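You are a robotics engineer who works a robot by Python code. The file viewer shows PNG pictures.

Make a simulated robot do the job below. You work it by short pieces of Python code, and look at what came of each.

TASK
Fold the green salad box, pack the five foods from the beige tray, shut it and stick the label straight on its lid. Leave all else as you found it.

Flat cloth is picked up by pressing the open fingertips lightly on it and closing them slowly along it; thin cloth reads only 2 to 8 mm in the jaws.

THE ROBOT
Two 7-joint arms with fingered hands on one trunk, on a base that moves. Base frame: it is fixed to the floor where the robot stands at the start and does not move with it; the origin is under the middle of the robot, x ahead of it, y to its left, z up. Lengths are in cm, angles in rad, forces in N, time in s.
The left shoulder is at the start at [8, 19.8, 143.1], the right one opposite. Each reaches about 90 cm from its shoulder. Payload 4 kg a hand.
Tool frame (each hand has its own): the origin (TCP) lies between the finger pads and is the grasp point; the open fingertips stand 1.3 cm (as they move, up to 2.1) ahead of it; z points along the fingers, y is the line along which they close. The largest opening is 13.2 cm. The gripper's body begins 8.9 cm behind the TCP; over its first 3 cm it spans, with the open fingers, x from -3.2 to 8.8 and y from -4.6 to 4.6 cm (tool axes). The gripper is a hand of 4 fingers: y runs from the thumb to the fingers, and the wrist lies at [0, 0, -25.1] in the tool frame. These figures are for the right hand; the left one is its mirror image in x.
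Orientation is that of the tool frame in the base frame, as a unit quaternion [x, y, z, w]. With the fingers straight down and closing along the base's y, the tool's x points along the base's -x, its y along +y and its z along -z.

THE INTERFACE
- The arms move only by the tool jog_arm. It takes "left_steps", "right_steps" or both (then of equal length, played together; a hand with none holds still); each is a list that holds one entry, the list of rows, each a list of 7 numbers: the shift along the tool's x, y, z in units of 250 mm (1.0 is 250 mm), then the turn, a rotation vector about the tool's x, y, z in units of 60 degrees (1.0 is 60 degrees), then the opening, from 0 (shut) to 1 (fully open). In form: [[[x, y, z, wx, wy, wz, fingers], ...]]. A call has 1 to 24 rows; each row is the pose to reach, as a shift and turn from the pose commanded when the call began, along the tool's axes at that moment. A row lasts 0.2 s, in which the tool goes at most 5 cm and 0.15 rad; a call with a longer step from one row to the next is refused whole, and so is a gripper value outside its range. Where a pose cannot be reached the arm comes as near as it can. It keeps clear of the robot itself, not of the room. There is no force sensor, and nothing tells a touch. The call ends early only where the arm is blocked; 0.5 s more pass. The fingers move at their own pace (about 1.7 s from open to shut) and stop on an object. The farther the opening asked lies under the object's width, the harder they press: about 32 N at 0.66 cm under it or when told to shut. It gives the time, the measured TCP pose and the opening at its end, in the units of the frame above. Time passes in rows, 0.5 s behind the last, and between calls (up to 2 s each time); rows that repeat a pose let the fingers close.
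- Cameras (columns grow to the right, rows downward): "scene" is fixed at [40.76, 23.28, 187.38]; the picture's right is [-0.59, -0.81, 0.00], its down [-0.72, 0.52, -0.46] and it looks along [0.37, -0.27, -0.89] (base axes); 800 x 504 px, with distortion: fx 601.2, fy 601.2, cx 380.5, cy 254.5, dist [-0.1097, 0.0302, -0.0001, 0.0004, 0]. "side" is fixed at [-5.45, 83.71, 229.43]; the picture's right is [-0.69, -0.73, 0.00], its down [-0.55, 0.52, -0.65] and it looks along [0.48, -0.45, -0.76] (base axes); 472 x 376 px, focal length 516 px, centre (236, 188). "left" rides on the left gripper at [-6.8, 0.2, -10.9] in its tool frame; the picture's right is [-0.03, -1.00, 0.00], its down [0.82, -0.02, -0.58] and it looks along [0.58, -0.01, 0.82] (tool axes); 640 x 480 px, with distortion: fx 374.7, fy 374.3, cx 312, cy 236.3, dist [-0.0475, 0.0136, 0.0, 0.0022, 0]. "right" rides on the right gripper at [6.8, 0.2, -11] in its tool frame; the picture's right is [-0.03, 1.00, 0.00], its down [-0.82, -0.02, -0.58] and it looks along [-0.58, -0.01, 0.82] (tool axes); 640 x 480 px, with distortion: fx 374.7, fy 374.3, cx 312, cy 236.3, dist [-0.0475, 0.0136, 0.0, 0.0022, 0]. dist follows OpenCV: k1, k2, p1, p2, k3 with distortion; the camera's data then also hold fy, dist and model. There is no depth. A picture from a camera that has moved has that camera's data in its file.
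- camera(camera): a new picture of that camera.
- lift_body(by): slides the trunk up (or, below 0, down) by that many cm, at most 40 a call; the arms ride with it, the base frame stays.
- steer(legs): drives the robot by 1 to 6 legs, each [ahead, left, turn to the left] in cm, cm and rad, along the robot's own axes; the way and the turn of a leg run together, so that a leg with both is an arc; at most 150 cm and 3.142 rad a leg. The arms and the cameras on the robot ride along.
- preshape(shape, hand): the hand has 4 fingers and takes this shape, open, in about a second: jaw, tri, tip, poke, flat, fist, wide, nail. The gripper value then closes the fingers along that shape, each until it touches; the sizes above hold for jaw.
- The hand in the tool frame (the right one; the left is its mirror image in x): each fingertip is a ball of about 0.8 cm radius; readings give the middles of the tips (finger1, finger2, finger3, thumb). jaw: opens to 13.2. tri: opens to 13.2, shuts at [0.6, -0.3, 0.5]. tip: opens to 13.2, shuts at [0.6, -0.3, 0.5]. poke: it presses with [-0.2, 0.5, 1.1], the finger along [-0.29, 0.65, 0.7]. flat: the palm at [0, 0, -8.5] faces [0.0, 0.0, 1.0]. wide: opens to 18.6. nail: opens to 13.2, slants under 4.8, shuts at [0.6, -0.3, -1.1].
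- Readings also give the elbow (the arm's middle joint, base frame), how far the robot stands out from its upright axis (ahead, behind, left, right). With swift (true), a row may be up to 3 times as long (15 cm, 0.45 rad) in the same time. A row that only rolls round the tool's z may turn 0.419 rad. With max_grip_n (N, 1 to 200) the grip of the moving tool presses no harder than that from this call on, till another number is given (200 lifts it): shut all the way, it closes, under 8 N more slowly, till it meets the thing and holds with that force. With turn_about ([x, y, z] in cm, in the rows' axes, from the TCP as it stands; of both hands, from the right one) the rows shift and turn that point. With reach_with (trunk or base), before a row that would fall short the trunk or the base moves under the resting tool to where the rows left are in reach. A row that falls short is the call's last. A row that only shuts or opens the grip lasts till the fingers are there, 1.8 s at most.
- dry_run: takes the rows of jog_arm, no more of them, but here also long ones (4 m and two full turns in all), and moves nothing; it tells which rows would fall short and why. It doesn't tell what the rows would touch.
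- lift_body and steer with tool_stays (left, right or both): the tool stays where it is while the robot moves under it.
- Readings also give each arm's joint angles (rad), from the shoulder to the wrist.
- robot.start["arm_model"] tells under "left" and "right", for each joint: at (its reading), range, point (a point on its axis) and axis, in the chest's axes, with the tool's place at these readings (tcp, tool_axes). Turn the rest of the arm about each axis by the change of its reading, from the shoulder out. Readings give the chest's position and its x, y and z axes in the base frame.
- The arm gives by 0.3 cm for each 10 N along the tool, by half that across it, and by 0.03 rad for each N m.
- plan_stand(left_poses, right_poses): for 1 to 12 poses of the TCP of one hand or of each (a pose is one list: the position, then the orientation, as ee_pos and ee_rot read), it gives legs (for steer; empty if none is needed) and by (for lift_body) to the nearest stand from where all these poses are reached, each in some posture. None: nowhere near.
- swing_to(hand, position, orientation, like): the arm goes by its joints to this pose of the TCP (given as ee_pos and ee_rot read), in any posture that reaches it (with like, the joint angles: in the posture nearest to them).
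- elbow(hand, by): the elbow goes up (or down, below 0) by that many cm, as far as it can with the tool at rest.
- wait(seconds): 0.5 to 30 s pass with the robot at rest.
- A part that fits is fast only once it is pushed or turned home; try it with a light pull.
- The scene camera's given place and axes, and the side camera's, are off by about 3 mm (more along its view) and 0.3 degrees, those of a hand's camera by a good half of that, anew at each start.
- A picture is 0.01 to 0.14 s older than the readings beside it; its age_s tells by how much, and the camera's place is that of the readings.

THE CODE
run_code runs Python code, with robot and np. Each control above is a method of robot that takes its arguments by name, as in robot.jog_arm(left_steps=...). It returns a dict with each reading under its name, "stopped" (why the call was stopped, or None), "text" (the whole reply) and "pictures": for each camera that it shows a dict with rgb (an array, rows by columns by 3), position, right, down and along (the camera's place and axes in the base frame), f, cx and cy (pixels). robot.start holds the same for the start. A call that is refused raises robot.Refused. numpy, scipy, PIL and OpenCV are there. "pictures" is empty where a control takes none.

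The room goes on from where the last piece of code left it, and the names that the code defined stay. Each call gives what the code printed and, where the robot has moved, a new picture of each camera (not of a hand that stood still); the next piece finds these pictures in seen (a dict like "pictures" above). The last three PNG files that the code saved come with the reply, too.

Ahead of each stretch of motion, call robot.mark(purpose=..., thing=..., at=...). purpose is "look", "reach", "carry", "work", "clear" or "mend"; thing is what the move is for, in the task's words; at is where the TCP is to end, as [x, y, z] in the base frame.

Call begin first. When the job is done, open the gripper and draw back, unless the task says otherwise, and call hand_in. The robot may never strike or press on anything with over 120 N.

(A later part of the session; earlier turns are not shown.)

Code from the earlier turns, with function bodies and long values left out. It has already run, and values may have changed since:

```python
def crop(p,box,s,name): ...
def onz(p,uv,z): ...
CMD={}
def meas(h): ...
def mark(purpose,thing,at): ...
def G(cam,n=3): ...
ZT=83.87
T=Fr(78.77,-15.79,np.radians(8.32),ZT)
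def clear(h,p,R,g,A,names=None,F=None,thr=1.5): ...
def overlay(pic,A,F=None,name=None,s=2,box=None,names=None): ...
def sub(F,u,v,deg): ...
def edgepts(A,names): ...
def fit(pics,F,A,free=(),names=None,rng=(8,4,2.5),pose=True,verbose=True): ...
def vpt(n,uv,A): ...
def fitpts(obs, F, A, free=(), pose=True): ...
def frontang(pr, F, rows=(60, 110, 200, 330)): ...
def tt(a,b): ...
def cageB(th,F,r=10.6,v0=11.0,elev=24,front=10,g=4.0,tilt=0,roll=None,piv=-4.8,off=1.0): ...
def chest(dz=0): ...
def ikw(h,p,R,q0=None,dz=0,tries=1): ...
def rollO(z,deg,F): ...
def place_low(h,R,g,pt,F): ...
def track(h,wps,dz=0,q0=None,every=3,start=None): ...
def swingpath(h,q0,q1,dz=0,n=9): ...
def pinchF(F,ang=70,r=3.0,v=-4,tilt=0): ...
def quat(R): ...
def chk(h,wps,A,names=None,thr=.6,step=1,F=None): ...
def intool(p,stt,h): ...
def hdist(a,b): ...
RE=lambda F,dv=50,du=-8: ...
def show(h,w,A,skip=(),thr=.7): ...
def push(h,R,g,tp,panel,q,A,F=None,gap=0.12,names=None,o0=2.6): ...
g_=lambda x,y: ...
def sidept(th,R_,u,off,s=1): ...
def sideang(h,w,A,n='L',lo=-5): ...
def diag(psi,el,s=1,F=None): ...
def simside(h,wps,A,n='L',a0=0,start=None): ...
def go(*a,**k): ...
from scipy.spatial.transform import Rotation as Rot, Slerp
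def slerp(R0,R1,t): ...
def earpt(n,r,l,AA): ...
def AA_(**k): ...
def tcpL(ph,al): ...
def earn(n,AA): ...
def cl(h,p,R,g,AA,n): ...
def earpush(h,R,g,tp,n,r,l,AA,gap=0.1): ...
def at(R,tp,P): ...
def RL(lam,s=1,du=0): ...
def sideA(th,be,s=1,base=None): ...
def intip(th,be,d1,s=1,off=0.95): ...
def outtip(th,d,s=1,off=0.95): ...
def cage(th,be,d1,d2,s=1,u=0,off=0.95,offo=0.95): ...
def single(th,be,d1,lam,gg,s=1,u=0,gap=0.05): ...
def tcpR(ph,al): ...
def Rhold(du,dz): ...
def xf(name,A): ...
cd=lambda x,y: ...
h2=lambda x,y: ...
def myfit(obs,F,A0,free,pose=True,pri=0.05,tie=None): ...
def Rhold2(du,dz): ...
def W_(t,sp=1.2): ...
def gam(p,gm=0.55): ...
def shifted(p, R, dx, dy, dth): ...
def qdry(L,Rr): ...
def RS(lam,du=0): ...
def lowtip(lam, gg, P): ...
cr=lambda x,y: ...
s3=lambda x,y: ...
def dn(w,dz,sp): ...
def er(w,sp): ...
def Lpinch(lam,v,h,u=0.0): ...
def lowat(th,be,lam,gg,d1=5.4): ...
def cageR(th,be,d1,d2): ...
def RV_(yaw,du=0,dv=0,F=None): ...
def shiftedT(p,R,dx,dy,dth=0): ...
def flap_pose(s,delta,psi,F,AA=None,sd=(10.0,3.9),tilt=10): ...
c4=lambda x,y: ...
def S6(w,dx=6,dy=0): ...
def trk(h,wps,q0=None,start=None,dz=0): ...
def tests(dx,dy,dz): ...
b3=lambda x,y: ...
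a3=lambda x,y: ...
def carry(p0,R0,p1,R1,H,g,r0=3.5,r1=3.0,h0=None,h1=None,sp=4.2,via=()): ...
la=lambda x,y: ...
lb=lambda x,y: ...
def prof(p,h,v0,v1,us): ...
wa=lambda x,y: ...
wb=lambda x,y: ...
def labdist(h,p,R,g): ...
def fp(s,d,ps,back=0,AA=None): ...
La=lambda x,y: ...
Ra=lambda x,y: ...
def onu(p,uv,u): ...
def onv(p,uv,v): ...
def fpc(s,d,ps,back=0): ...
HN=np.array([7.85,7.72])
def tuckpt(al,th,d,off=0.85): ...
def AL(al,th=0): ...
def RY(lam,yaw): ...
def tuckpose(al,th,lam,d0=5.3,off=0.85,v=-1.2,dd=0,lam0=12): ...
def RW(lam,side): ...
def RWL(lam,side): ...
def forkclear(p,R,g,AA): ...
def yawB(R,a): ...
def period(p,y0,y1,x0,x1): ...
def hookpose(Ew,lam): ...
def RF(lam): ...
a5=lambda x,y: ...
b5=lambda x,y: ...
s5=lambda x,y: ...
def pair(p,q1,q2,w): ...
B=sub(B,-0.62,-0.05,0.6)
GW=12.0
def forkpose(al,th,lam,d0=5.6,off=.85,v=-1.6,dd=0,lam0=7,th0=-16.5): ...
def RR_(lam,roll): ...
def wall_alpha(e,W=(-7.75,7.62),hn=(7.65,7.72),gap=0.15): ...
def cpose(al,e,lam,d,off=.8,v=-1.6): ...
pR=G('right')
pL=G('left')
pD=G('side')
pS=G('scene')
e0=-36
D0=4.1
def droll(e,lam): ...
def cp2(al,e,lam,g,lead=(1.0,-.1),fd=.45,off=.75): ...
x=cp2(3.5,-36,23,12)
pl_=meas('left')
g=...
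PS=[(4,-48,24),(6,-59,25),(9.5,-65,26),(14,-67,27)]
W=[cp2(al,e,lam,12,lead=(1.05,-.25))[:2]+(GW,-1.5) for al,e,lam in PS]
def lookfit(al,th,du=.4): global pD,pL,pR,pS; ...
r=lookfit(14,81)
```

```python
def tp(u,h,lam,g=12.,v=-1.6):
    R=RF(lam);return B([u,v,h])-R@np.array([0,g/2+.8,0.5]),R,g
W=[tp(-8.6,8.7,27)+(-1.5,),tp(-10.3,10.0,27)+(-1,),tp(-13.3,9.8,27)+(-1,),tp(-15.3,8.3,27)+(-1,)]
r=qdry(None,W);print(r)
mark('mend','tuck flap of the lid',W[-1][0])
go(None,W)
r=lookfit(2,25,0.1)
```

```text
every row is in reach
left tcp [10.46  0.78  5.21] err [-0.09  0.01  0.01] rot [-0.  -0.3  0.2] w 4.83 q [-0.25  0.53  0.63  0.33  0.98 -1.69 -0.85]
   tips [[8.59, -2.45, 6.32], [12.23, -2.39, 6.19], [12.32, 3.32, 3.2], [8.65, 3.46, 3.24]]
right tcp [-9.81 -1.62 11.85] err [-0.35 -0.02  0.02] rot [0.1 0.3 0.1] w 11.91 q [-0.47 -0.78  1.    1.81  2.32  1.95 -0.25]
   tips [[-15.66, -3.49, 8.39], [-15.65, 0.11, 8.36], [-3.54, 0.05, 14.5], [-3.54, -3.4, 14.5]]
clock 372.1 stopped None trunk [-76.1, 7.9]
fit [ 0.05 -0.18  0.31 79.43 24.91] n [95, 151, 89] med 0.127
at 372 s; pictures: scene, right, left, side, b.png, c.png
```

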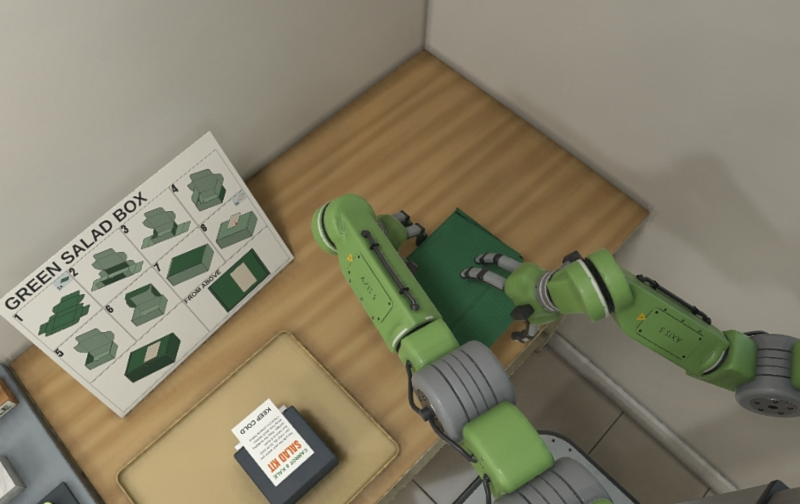

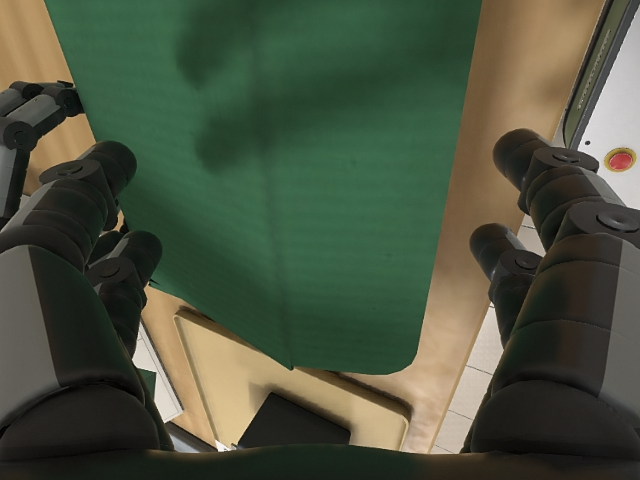

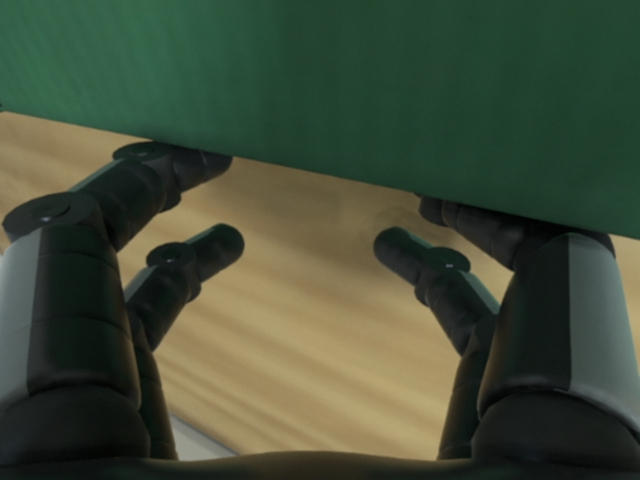

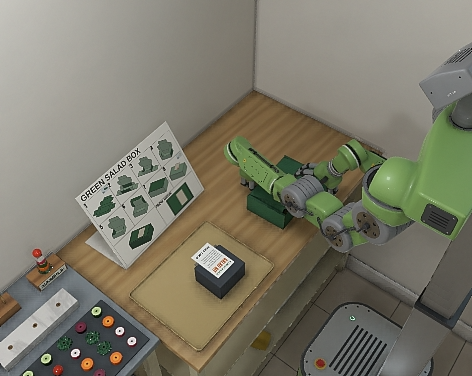

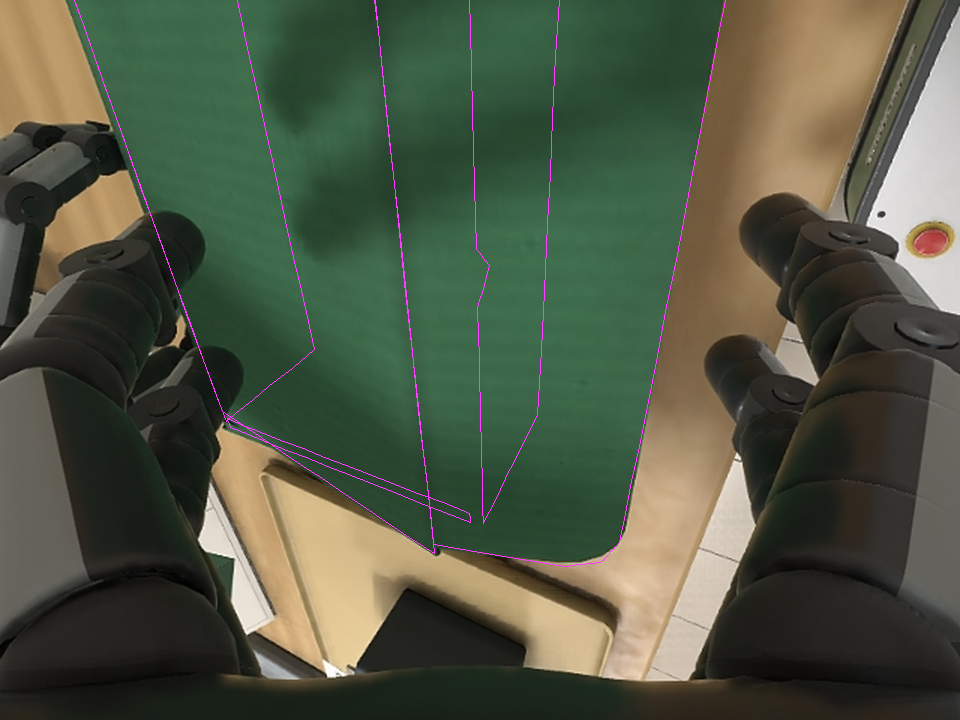

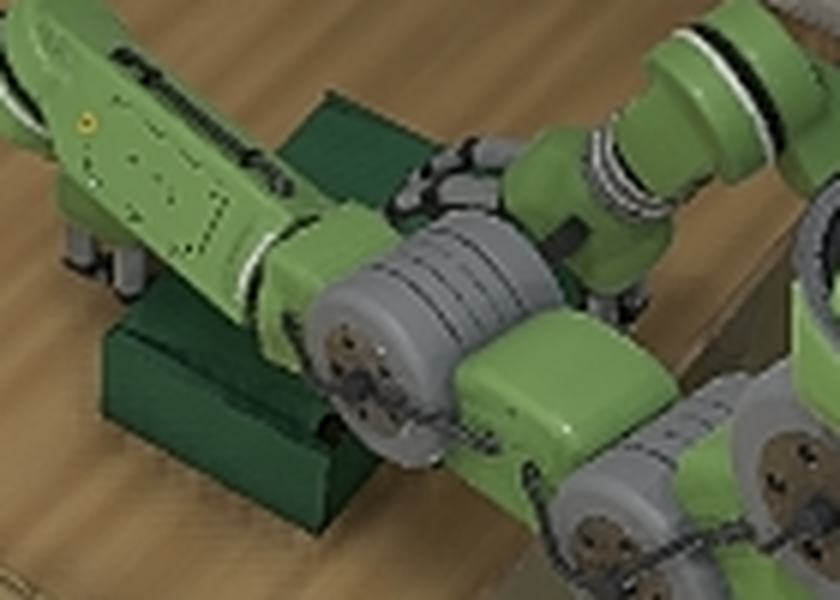

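```python
B=sub(B,0.12,-0.1,0.2);print('model edge',np.round(vpt('tuck',(36.8,0),AL(10.6,25)),2))
def edgepose(al,th,lam,hn,lead,up=0.9,gap=0.9):
    HN[0]=hn;E=tuckpt(al,th,0)[1];b=np.radians(lam-3.5)
    c=E-gap*np.array([np.cos(b),np.sin(b)])-up*np.array([-np.sin(b),np.cos(b)])
    return tp(c[0]+lead,c[1],lam),E,c
ES=[(10.6,25,24,7.45,-.5),(11,26,23,7.45,.1),(16,38,22,7.7,.4),(21,50,22,7.8,.5),(25,60,23,7.8,.55),(29.5,72,24,7.85,.55),(33,85,26,7.85,.55),(36.5,99,28,7.85,.55)]
W=[]
for al,th,lam,hn,ld in ES:
    w,E_,c_=edgepose(al,th,lam,hn,ld);W.append(w+(-1.3,))
    print(al,th,E_.round(2),c_.round(2),clear('right',w[0],w[1],12,AL(al,th),thr=1.2),hdist(tuple(CMD['left']),w)[0])
r=qdry(None,W);print(r)
if r.startswith('every'):
    mark('work','tuck flap of the lid',W[-1][0])
    go(None,W[:4]); r=lookfit(21,50,.25)
```

```text
model edge [-13.73   0.     8.64]
10.6 25 [-13.68   8.71] [-14.21   7.55] {'tuck': (0.37, 'F2.6')} 6.5
11 26 [-13.64   8.74] [-14.19   7.59] {'tuck': (-0.2, 'F2.6')} 6.1
16 38 [-12.83   9.19] [-13.4    8.05] {'tuck': (-0.66, 'F2.4')} 5.2
21 50 [-11.96   9.64] [-12.53   8.5 ] {'tuck': (-0.84, 'F2.4')} 4.6
25 60 [-11.17   9.97] [-11.72   8.83] {'tuck': (-0.89, 'F2.4')} 4.2
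29.5 72 [-10.03  10.3 ] [-10.56   9.14] {'tuck': (-0.95, 'F2.4')} 3.8
33 85 [-8.73 10.29] [-9.21  9.11] {'front': (0.72, 'F3.0'), 'tuck': (-0.93, 'F2.4')} 3.6
36.5 99 [-7.15 10.34] [-7.6   9.15] {'front': (0.84, 'F3.0'), 'tuck': (-0.88, 'F2.4')} 2.5
every row is in reach
left tcp [10.57  0.89  5.3 ] err [0.13 0.06 0.1 ] rot [-0.  -0.3  0.2] w 4.83 q [-0.25  0.54  0.63  0.33  0.98 -1.69 -0.85]
   tips [[8.72, -2.28, 6.35], [12.32, -2.28, 6.28], [12.43, 3.43, 3.29], [8.76, 3.59, 3.33]]
right tcp [-6.36 -1.52 11.54] err [-0.45  0.08  0.03] rot [0.1 0.6 0. ] w 12.13 q [-0.39 -0.62  1.07  1.6   2.31  2.08 -0.39]
   tips [[-12.82, -3.31, 8.6], [-12.83, 0.26, 8.44], [0.13, 0.14, 13.61], [0.13, -3.31, 13.61]]
clock 373.8 stopped None trunk [-76.1, 7.9]
fit [ 0.02 -0.09 -0.04 70.53 43.43] n [81, 138, 78] med 0.12
at 374 s; pictures: scene, right, side, b.png, c.png
```

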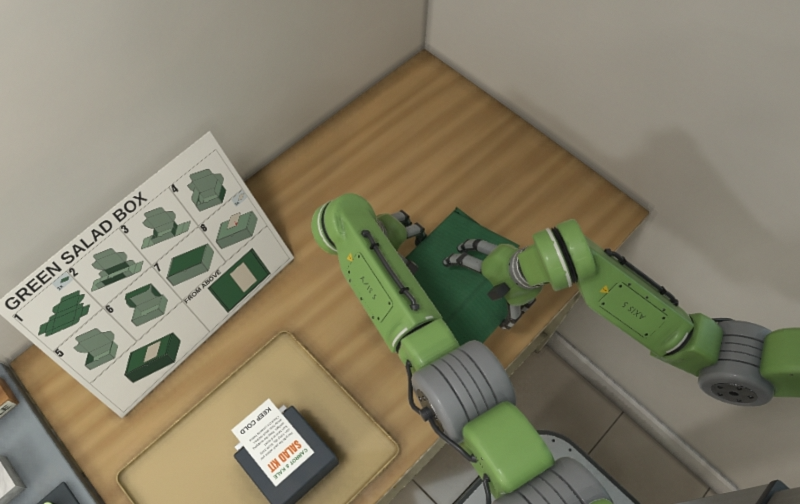

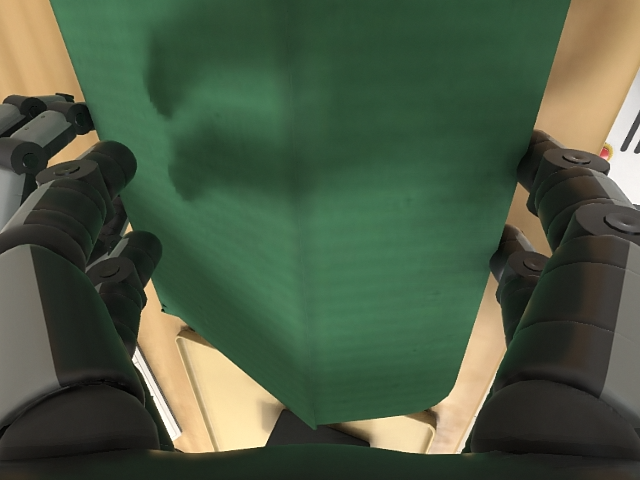

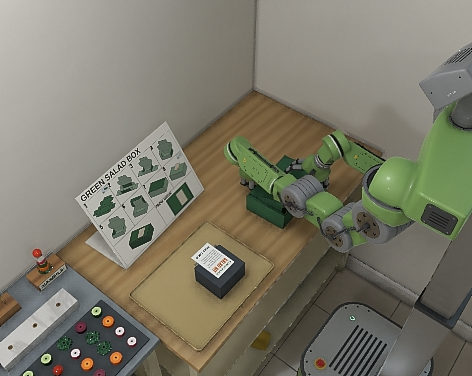

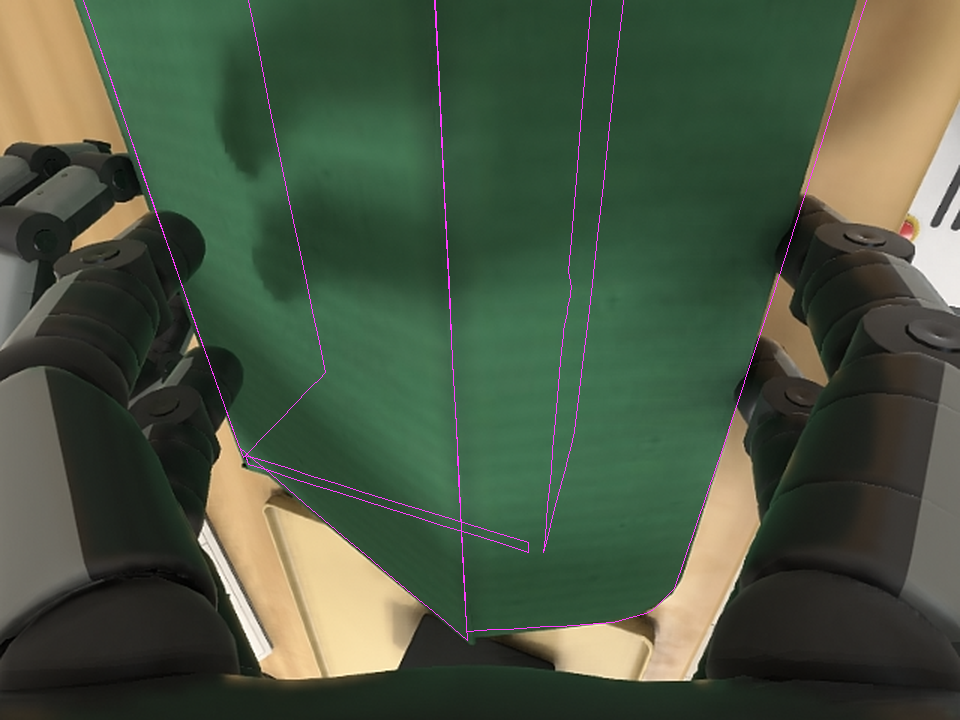

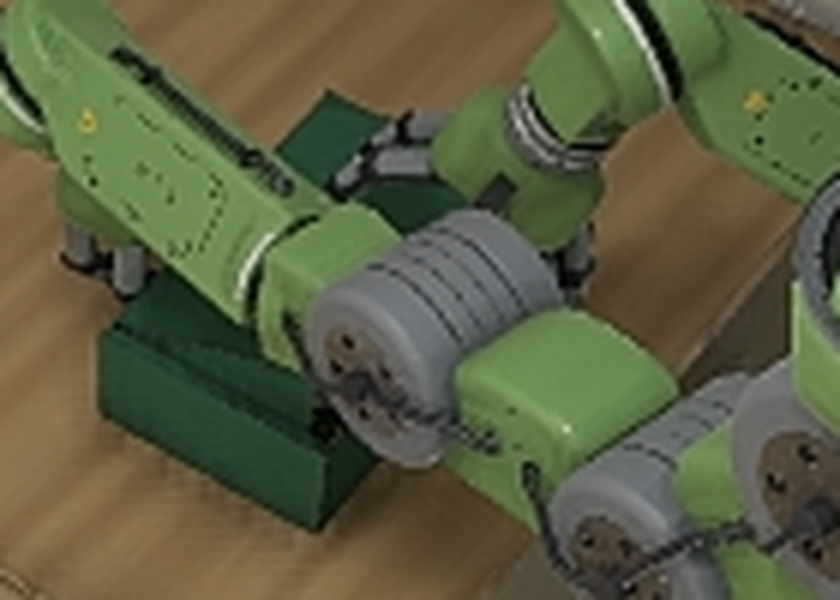

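```python
ES=[(25,60,23,7.75,.7),(29.5,72,25,7.75,.7),(33,85,27.5,7.75,.7),(36.5,99,30,7.75,.7)]
W=[]
for al,th,lam,hn,ld in ES:
    w,E_,c_=edgepose(al,th,lam,hn,ld);W.append(w+(-1.5,));print(hdist(tuple(CMD['left']),w)[0])
r=qdry(None,W);print(r)
if r.startswith('every'):
    mark('work','tuck flap of the lid',W[-1][0])
    go(None,W); r=lookfit(36,98,.25)
```

```text
4.2
3.8
3.6
2.6
every row is in reach
left tcp [10.48  0.94  5.17] err [ 0.04  0.1  -0.03] rot [-0.  -0.3  0.2] w 4.8 q [-0.25  0.53  0.63  0.33  0.98 -1.69 -0.85]
   tips [[8.64, -2.23, 6.22], [12.24, -2.24, 6.15], [12.35, 3.48, 3.16], [8.68, 3.63, 3.2]]
right tcp [-1.44 -1.57 12.93] err [-0.12  0.03 -0.04] rot [0.2 0.4 0.1] w 11.98 q [-0.37 -0.52  0.99  1.59  2.37  1.9  -0.32]
   tips [[-6.96, -3.37, 9.04], [-7.01, 0.28, 9.14], [4.69, 0.1, 15.91], [4.69, -3.35, 15.9]]
clock 375.5 stopped None trunk [-76.1, 7.9]
fit [ 0.08 -0.13  0.54 52.8  96.94] n [75, 118, 115] med 0.098
at 376 s; pictures: scene, right, side, b.png, c.png
```

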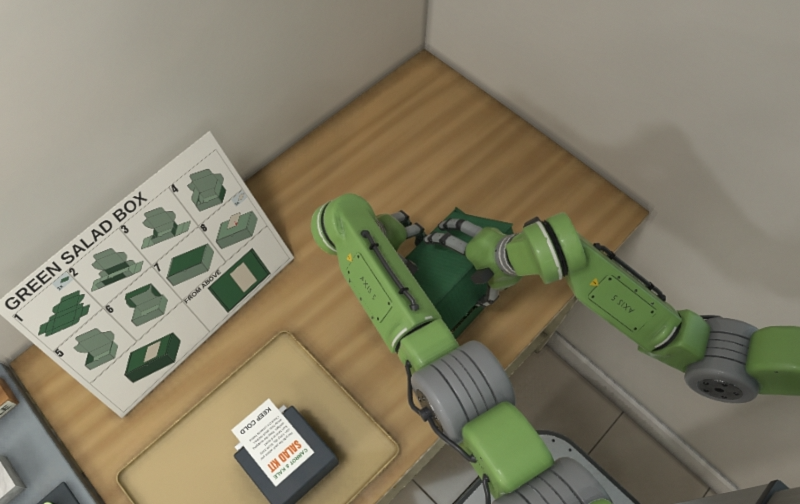

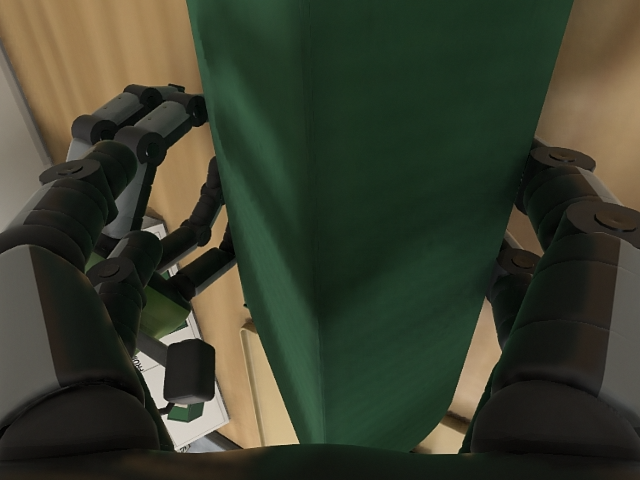

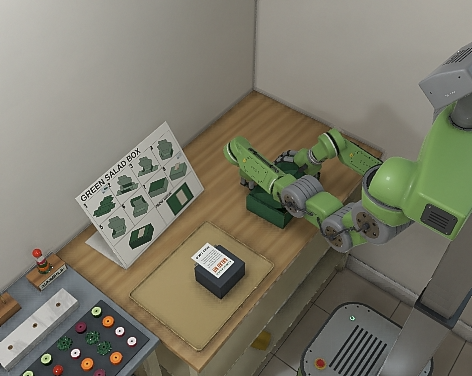

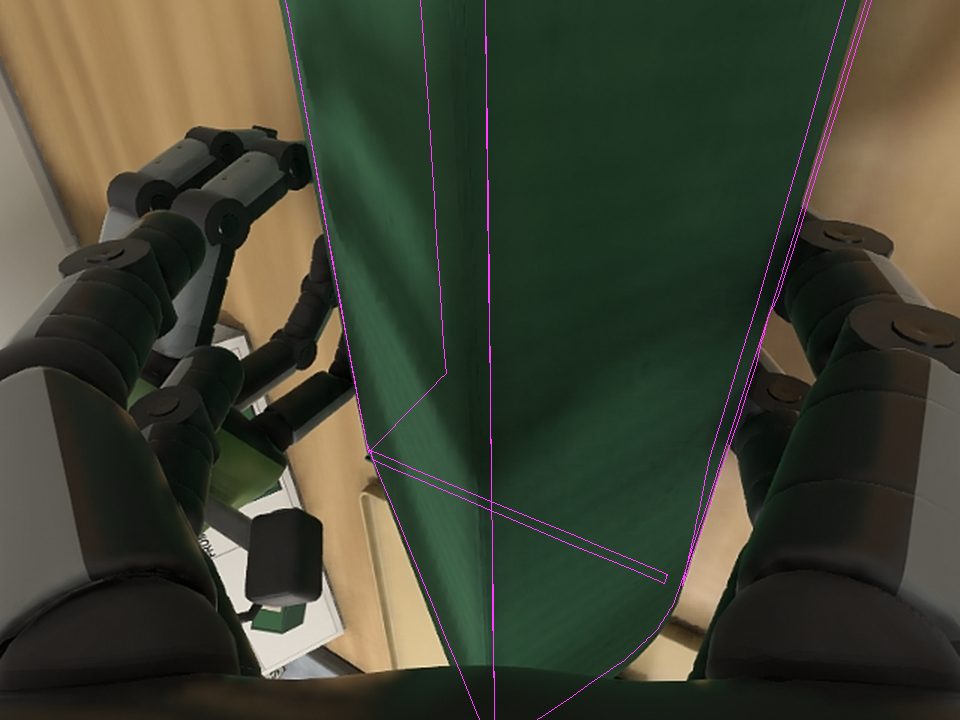

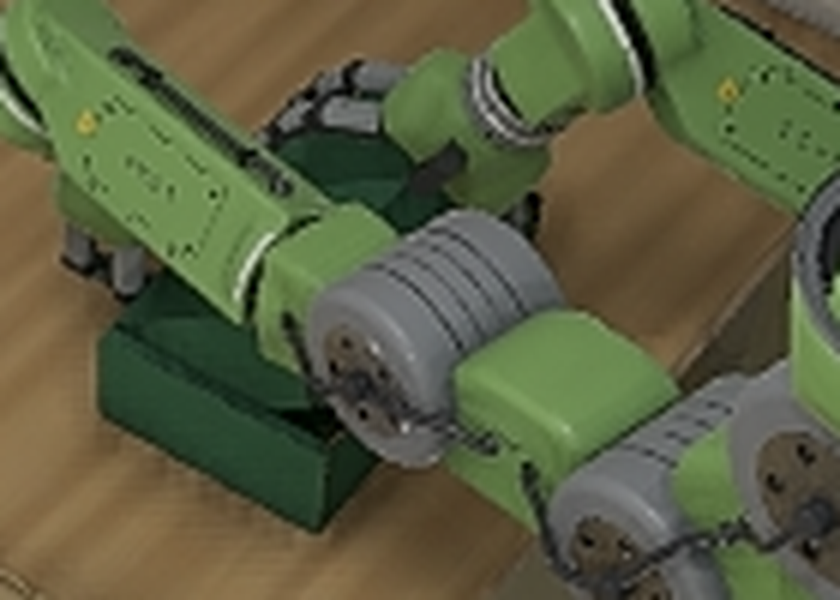

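```python
W=[edgepose(37,85,29,7.7,.3)[0]+(-1,),edgepose(37,70,27,7.6,0)[0]+(-1,),tp(-11.6,13.2,25)+(-1,),tp(-12.0,14.8,23)+(-1,)]
print([B.inv(w[0]).round(1).tolist() for w in W]);r=qdry(None,W);print(r)
if r.startswith('every'):
    mark('work','tuck flap of the lid',W[-1][0])
    go(None,W); r=lookfit(32,65,.1)
```

```text
[[-3.1, -1.6, 14.0], [-4.6, -1.6, 15.2], [-5.6, -1.6, 16.5], [-5.9, -1.6, 17.9]]
every row is in reach
left tcp [10.45  0.83  5.2 ] err [ 0.02 -0.   -0.  ] rot [-0.1 -0.5  0.1] w 4.82 q [-0.25  0.53  0.63  0.33  0.98 -1.69 -0.85]
   tips [[8.6, -2.34, 6.25], [12.2, -2.34, 6.19], [12.33, 3.37, 3.19], [8.66, 3.53, 3.22]]
right tcp [-5.93 -1.57 17.99] err [0.   0.03 0.07] rot [0.2 0.1 0.2] w 11.98 q [-0.39 -0.64  1.25  1.59  2.18  2.28 -0.54]
   tips [[-11.98, -3.37, 14.9], [-12.02, 0.28, 14.93], [0.5, 0.12, 20.22], [0.51, -3.33, 20.22]]
clock 376.8 stopped None trunk [-76.1, 7.9]
fit [-0.12 -0.2  -0.36 52.21 43.66] n [64, 136, 92] med 0.085
at 377 s; pictures: scene, right, side, b.png, c.png
```

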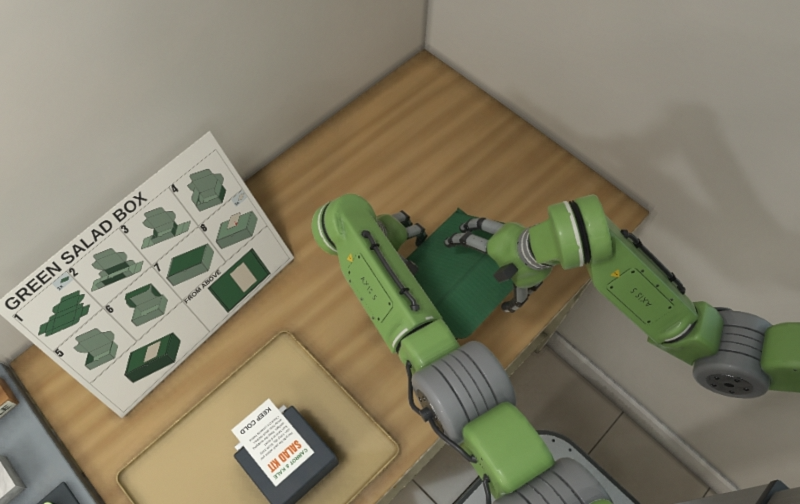

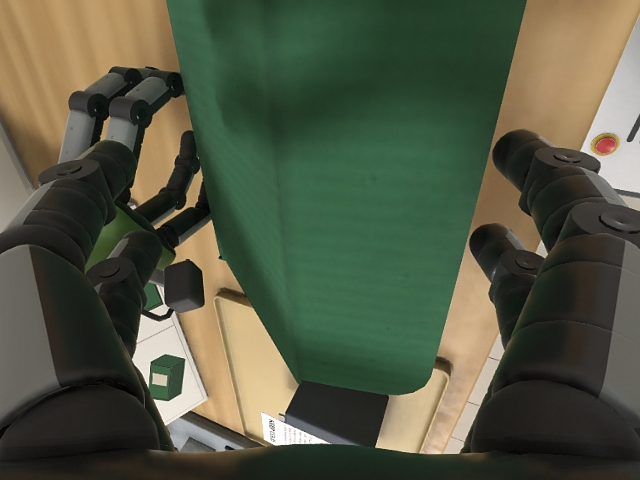

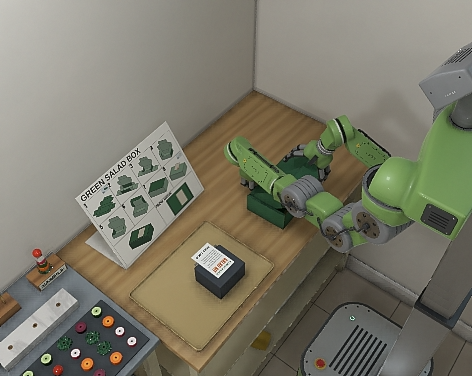

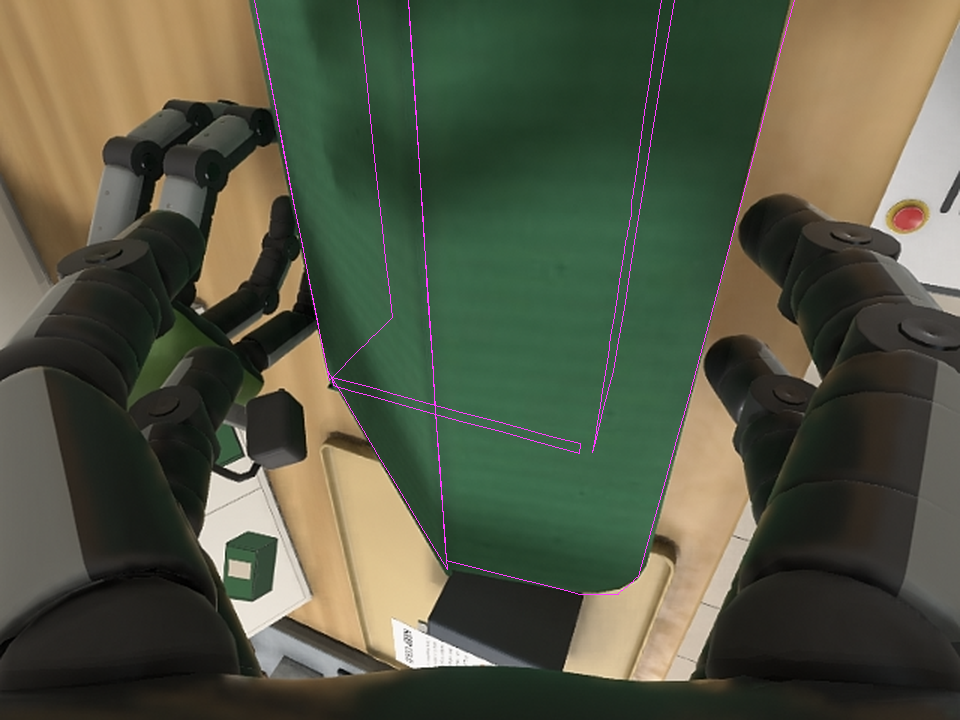

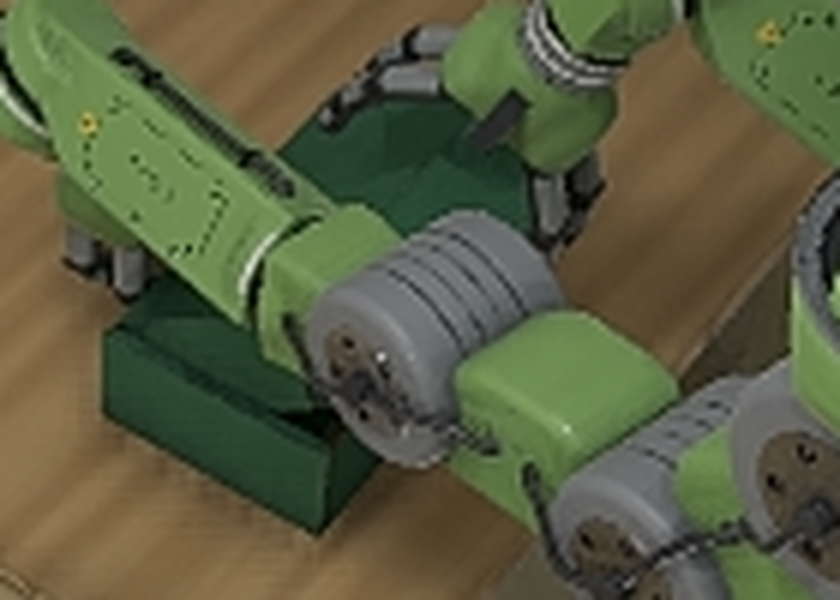

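```python
e0=-6;D0=5.0;L0=16
def cp3(al,th,lam,hn,lead,off=.8):
    HN[0]=hn;e=al-th;d=D0-0.8*np.radians((e0-e)-(lam-L0))
    c,tip=tuckpt(al,th,d,off)
    return tp(c[0]+lead,c[1],lam),c,tip,d
S_=[(37.8,44,16,7.4,0,1.0),(37.3,52,17,7.5,.1,.8),(36.5,63,19,7.6,.15,.8),(35.5,74,22,7.7,.2,.8),(34.5,85,25,7.75,.25,.8),(33,97,28,7.75,.3,.75),(31,106,30,7.75,.3,.75)]
W=[tp(-12.2,16.8,20)+(-1,),tp(-11.2,17.9,17)+(-1,)]
for s_ in S_:
    w,c_,t_,d_=cp3(*s_);W.append(w+(-1.15,));print(s_[:2],c_.round(2),t_.round(2),round(d_,2),clear('right',w[0],w[1],12,AL(*s_[:2]),thr=1.2),hdist(tuple(CMD['left']),w)[0])
chk('right',W[:3],AL(37.8,43.7),thr=.5)
r=qdry(None,W);print(r)
if r.startswith('every'):
    mark('work','tuck flap of the lid',W[-1][0])
    go(None,W); r=lookfit(31,105,.25)
```

```text
(37.8, 44) [-9.29 17.18] [-11.07  15.98] 5.0 {'tuck': (0.1, 'F3.0')} 4.8
(37.3, 52) [-9.13 16.16] [-10.87  14.88] 4.89 {'tuck': (-0.15, 'F3.0')} 4.4
(36.5, 63) [-8.83 15.06] [-10.39  13.39] 4.76 {'tuck': (-0.26, 'F3.0')} 4.0
(35.5, 74) [-8.39 14.  ] [-9.67 11.96] 4.63 {'tuck': (-0.42, 'F3.0')} 3.7
(34.5, 85) [-7.85 13.08] [-8.75 10.72] 4.5 {'tuck': (-0.57, 'F3.0')} 3.4
(33, 97) [-7.16 12.14] [-7.6   9.52] 4.36 {'tuck': (-0.75, 'F3.0')} 3.0
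(31, 106) [-6.67 11.4 ] [-6.64  8.63] 4.23 {'tuck': (-0.79, 'F3.0')} 2.7
0 [-6.  -1.6 19.2] {'tuck': (0.27, 'F3.0')}
3 [-2.9 -1.6 19.5] {'tuck': (0.07, 'F3.0')}
every row is in reach
left tcp [10.41  0.85  5.34] err [-0.03  0.02  0.14] rot [-0.1 -0.5  0.1] w 4.88 q [-0.25  0.54  0.62  0.33  0.98 -1.69 -0.85]
   tips [[8.55, -2.32, 6.39], [12.15, -2.33, 6.33], [12.28, 3.39, 3.33], [8.59, 3.7, 3.42]]
right tcp [-1.09 -1.54 15.34] err [-0.36  0.06  0.11] rot [ 0.3  0.5 -0.1] w 12.18 q [-0.36 -0.5   1.05  1.57  2.33  2.   -0.38]
   tips [[-6.89, -3.31, 11.53], [-6.82, 0.33, 11.53], [5.06, 0.1, 18.3], [5.04, -3.35, 18.29]]
clock 379.5 stopped None trunk [-76.1, 7.9]
fit [  0.06  -0.23  -0.19  59.54 102.93] n [25, 119, 115] med 0.089
at 380 s; pictures: scene, right, side, b.png, c.png
```

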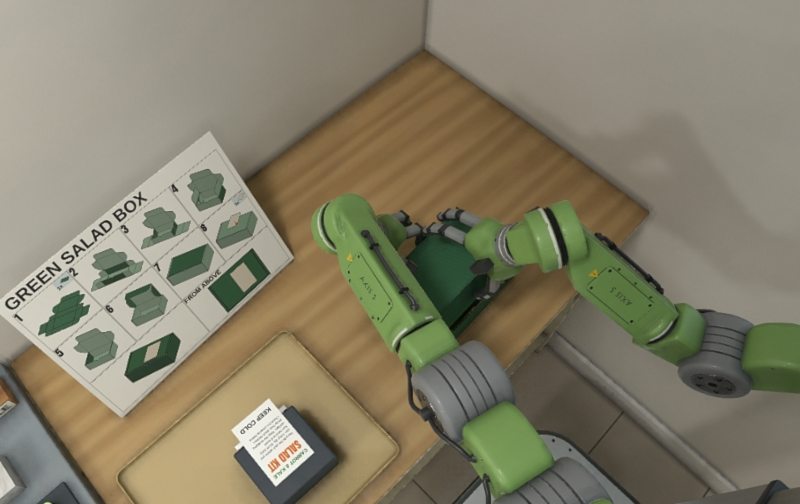

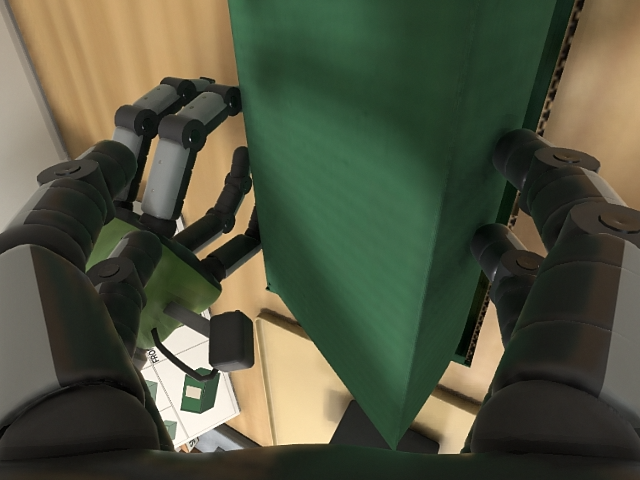

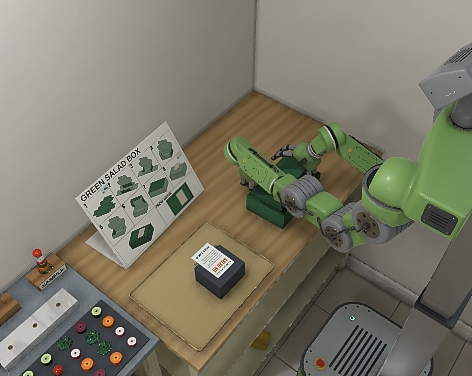

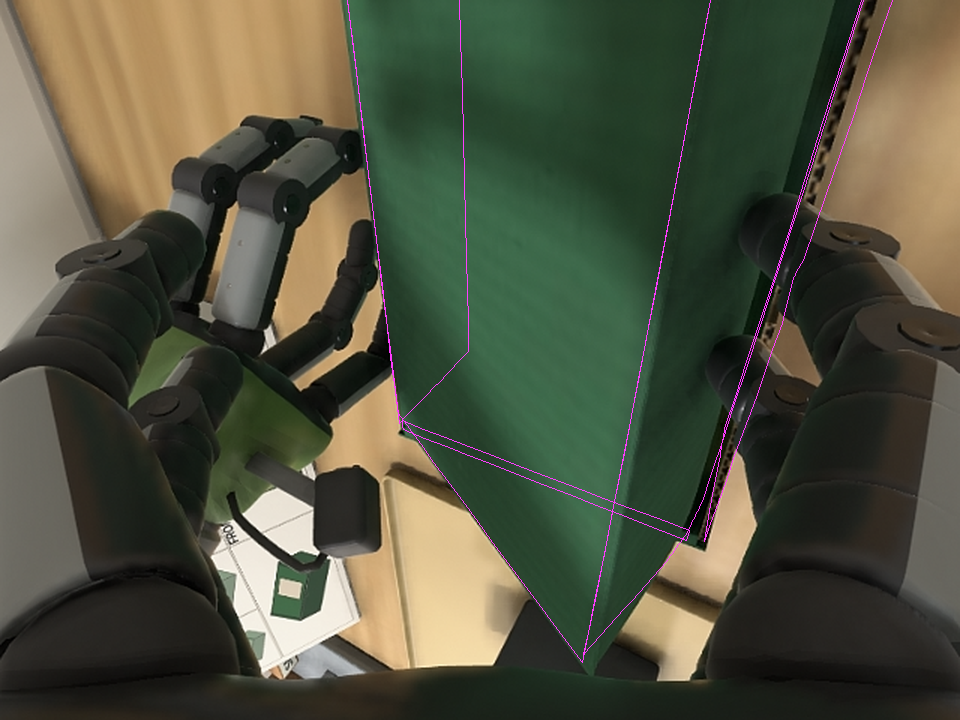

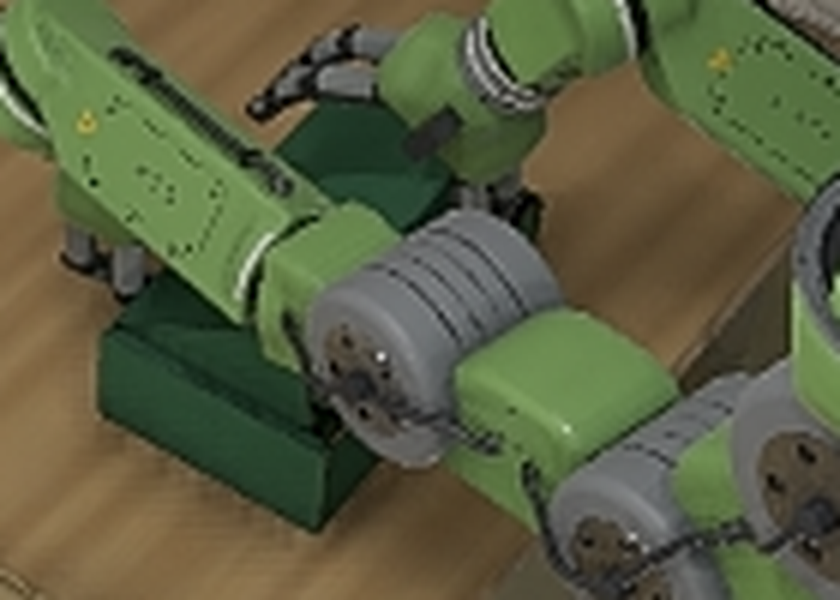

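```python
W=[]
for s_ in [(27,106,30,7.75,.3,.75),(23.5,105,30,7.75,.3,.75),(20.3,102.5,30,7.75,.3,.75)]:
    w,c_,t_,d_=cp3(*s_);W.append(w+(-1.33,));print(s_[:2],c_.round(2),t_.round(2),clear('right',w[0],w[1],12,AL(*s_[:2]),names=['front','lid'],thr=1.2),hdist(tuple(CMD['left']),w)[0])
r=qdry(None,W);print(r)
if r.startswith('every'):
    mark('work','lid of the salad box',W[-1][0])
    go(None,W); r=lookfit(20,101,.25)
```

```text
(27, 106) [-6.88 10.44] [-6.66  7.62] {'lid': (1.19, 'F1.6')} 2.5
(23.5, 105) [-7.08  9.6 ] [-6.75  6.76] {'lid': (1.01, 'F1.4')} 2.5
(20.3, 102.5) [-7.34  8.83] [-6.97  5.98] {'front': (0.58, 'F3.0'), 'lid': (0.95, 'F1.4')} 2.7
every row is in reach
left tcp [10.44  0.86  5.3 ] err [-0.    0.02  0.1 ] rot [-0.1 -0.5  0.1] w 4.97 q [-0.25  0.53  0.63  0.33  0.98 -1.69 -0.85]
   tips [[8.58, -2.31, 6.35], [12.19, -2.32, 6.29], [12.31, 3.39, 3.29], [8.62, 3.7, 3.38]]
right tcp [-1.62 -1.54 12.67] err [-0.22  0.06  0.01] rot [0.3 0.5 0.1] w 12.01 q [-0.37 -0.52  0.98  1.6   2.37  1.9  -0.32]
   tips [[-7.09, -3.36, 8.87], [-7.13, 0.3, 8.84], [4.52, 0.12, 15.63], [4.52, -3.33, 15.62]]
clock 380.9 stopped None trunk [-76.1, 7.9]
fit [  0.08  -0.23  -0.12  70.1  102.66] n [56, 116, 111] med 0.1
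at 381 s; pictures: scene, right, side, b.png, c.png
```

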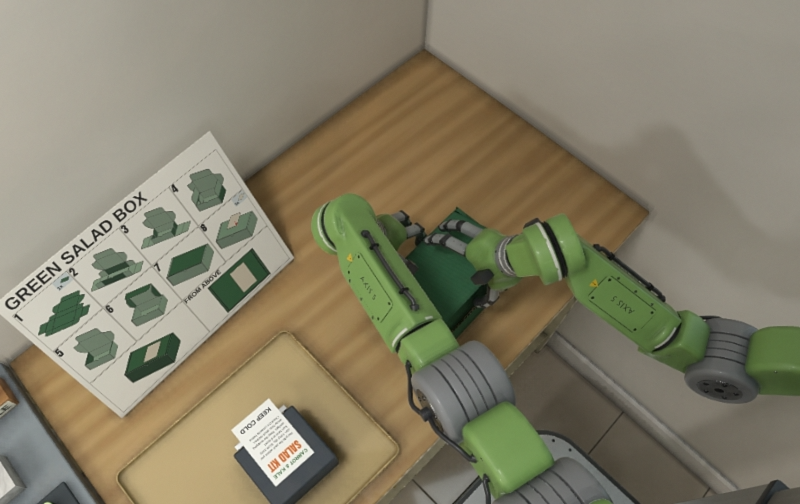

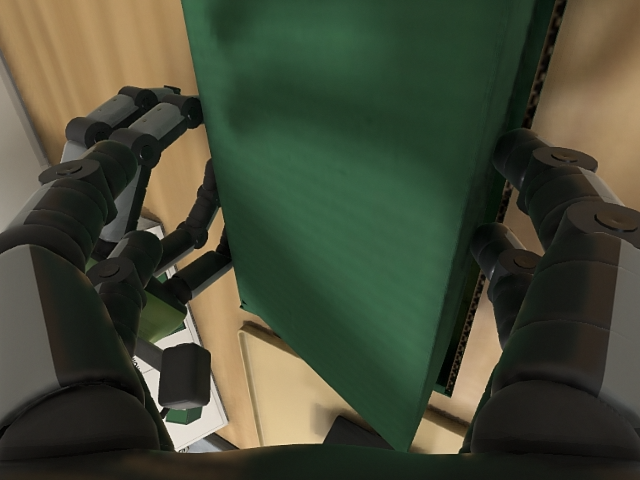

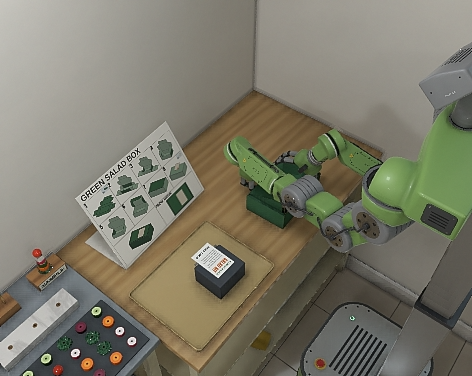

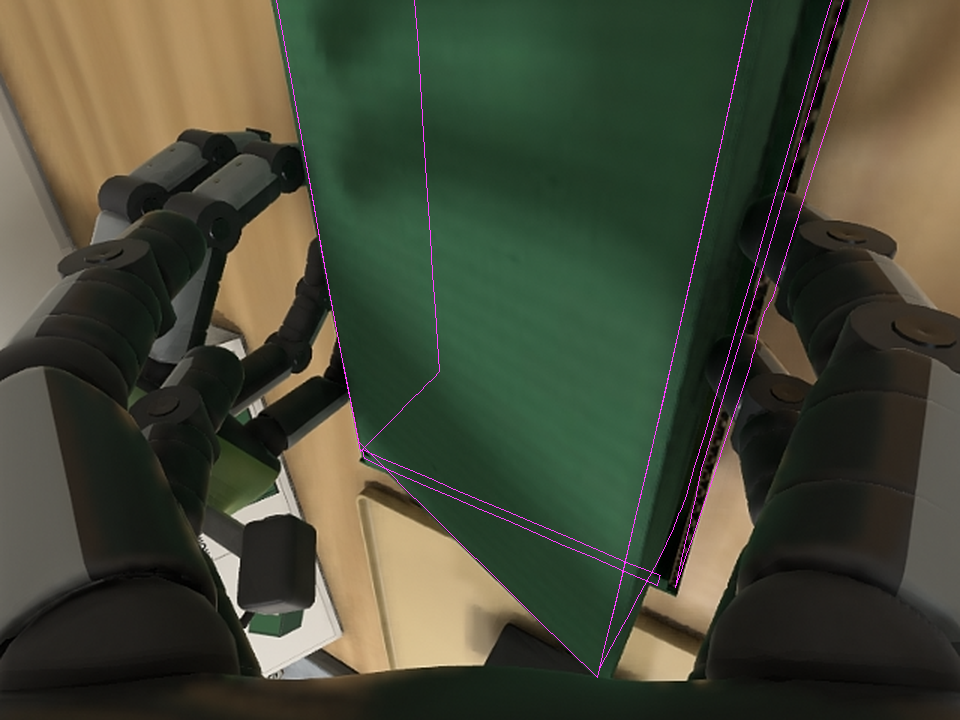

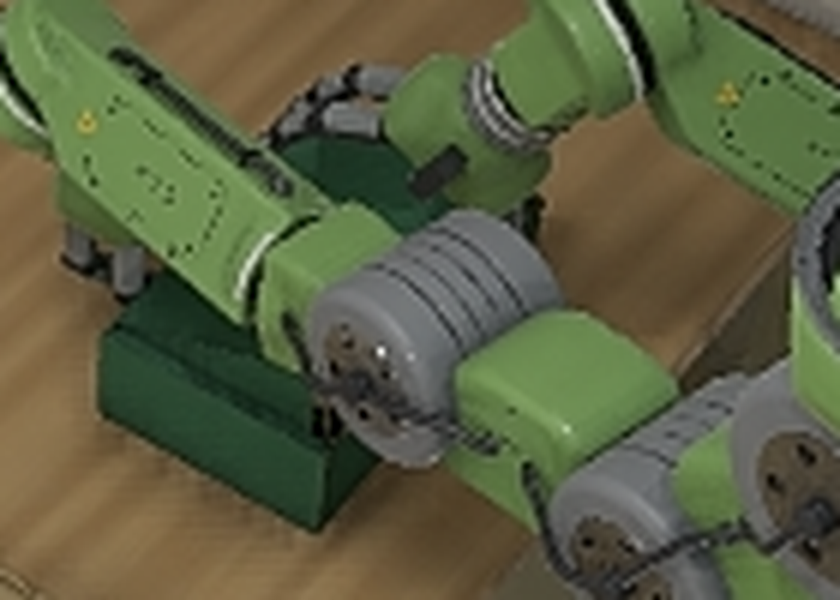

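```python
LB=sub(T,-2.36,45.07,-2.14)   # label frame: origin at the middle of its free end
HL=7.96
def sidepose(F,u,v,h,beta,gam=0,yaw=0):
    """left hand from the left; near finger pair pinches at F(u,v,h); beta: wrist raised, gam: far end raised"""
    R0=np.c_[[1,0,0],[0,0,1],[0,-1,0]]
    R=F.R@Rot.from_euler('z',yaw,degrees=True).as_matrix()@Rot.from_euler('y',-gam,degrees=True).as_matrix()@Rot.from_euler('x',beta,degrees=True).as_matrix()@R0
    return F([u,v,h])-R@np.array([-1.8,0,0.5]),R
p,R=sidepose(LB,-1.15,2.5,HL,0);print(np.linalg.det(R),T.inv(p),(T.R.T@R).round(2),(T.R.T@sidepose(LB,-1.15,2.5,HL,30)[1]).round(2),(T.R.T@RL(60)).round(2))
qs=np.array([0.3,0.2,0.5,0.5,1.4,-1.5,-1.4])
def test2(dx,dy,dz,bp):
    o=[]
    for P in[sidepose(LB,-1.15,8,HL+5.5*np.tan(np.radians(bp)),bp),sidepose(LB,-1.15,2.5,HL,bp),sidepose(LB,-1.15,2.5,HL+6,bp),sidepose(B,4.6,0.5,11.6,33),sidepose(B,3.2,0.5,13.4,0,32)]:
        e,q=ikw('left',*shiftedT(*P,dx,dy),qs,dz,tries=2);o.append(round(float(e),1))
        if len(o)==2:q2=q
    return o,q2.round(2)
for bp in(0,15):
  for dx,dy,dz in[(0,15,-15),(0,25,-15),(3,25,-15),(3,25,-25),(3,18,-25),(3,32,-25),(0,25,-30),(3,12,-30)]:
    print(bp,dx,dy,dz,*test2(dx,dy,dz,bp))
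```

```text
1.0000000000000002 [-1.598 48.044  7.96 ] [[ 1.    0.   -0.04]
 [-0.04  0.   -1.  ]
 [ 0.    1.    0.  ]] [[ 1.   -0.02 -0.03]
 [-0.04 -0.5  -0.87]
 [ 0.    0.87 -0.5 ]] [[ 1.    0.01  0.02]
 [ 0.03 -0.5  -0.87]
 [ 0.    0.87 -0.5 ]]
0 0 15 -15 [1.2, 0.2, 0.7, 0.0, 0.0] [ 0.49  0.77  0.41  0.06  2.66 -2.83 -0.68]
0 0 25 -15 [0.0, 0.0, 0.0, 0.0, 0.0] [ 0.32  0.4   0.79  0.15  2.45 -2.47 -0.85]
0 3 25 -15 [0.0, 0.0, 0.0, 0.0, 0.0] [ 0.34  0.2   0.96  0.23  2.5  -2.51 -0.76]
0 3 25 -25 [0.0, 0.0, 0.0, 0.0, 0.0] [ 0.34  0.12  1.06  0.55  2.63 -2.51 -0.41]
0 3 18 -25 [2.4, 0.3, 0.0, 0.0, 0.0] [ 0.47  0.28  1.2   0.06  2.83 -2.83 -0.33]
0 3 32 -25 [0.0, 0.0, 0.0, 0.0, 0.0] [ 0.2   0.04  1.05  0.69  2.43 -2.25 -0.54]
0 0 25 -30 [0.0, 0.0, 0.0, 0.0, 0.0] [ 0.32  0.29  1.01  0.51  2.61 -2.46 -0.36]
0 3 12 -30 [3.2, 1.2, 3.2, 0.0, 0.0] [ 0.57  0.82 -0.21  1.4  -2.57  2.83  0.8 ]
15 0 15 -15 [0.8, 0.0, 0.1, 0.0, 0.0] [ 0.48  0.57  0.79  0.06  2.36 -2.7  -0.72]
15 0 25 -15 [0.0, 0.0, 0.0, 0.0, 0.0] [ 0.31  0.3   1.08  0.12  2.17 -2.39 -0.84]
15 3 25 -15 [0.0, 0.0, 0.0, 0.0, 0.0] [ 0.32  0.11  1.23  0.2   2.22 -2.44 -0.77]
15 3 25 -25 [0.0, 0.0, 0.0, 0.0, 0.0] [ 0.32  0.1   1.43  0.21  2.39 -2.55 -0.46]
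15 3 18 -25 [2.4, 0.3, 0.8, 0.0, 0.0] [ 0.45  0.26  1.36  0.06  2.6  -2.83 -0.31]
15 3 32 -25 [0.0, 0.0, 0.0, 0.0, 0.0] [ 0.18  0.02  1.29  0.57  2.25 -2.34 -0.45]
15 0 25 -30 [0.0, 0.0, 0.0, 0.0, 0.0] [ 0.31  0.32  1.34  0.16  2.4  -2.55 -0.38]
15 3 12 -30 [4.9, 3.0, 3.3, 0.0, 0.0] [ 0.56  0.32  1.39  0.06  2.66 -2.83 -0.24]
at 381 s; pictures: none, as the robot has not moved
```

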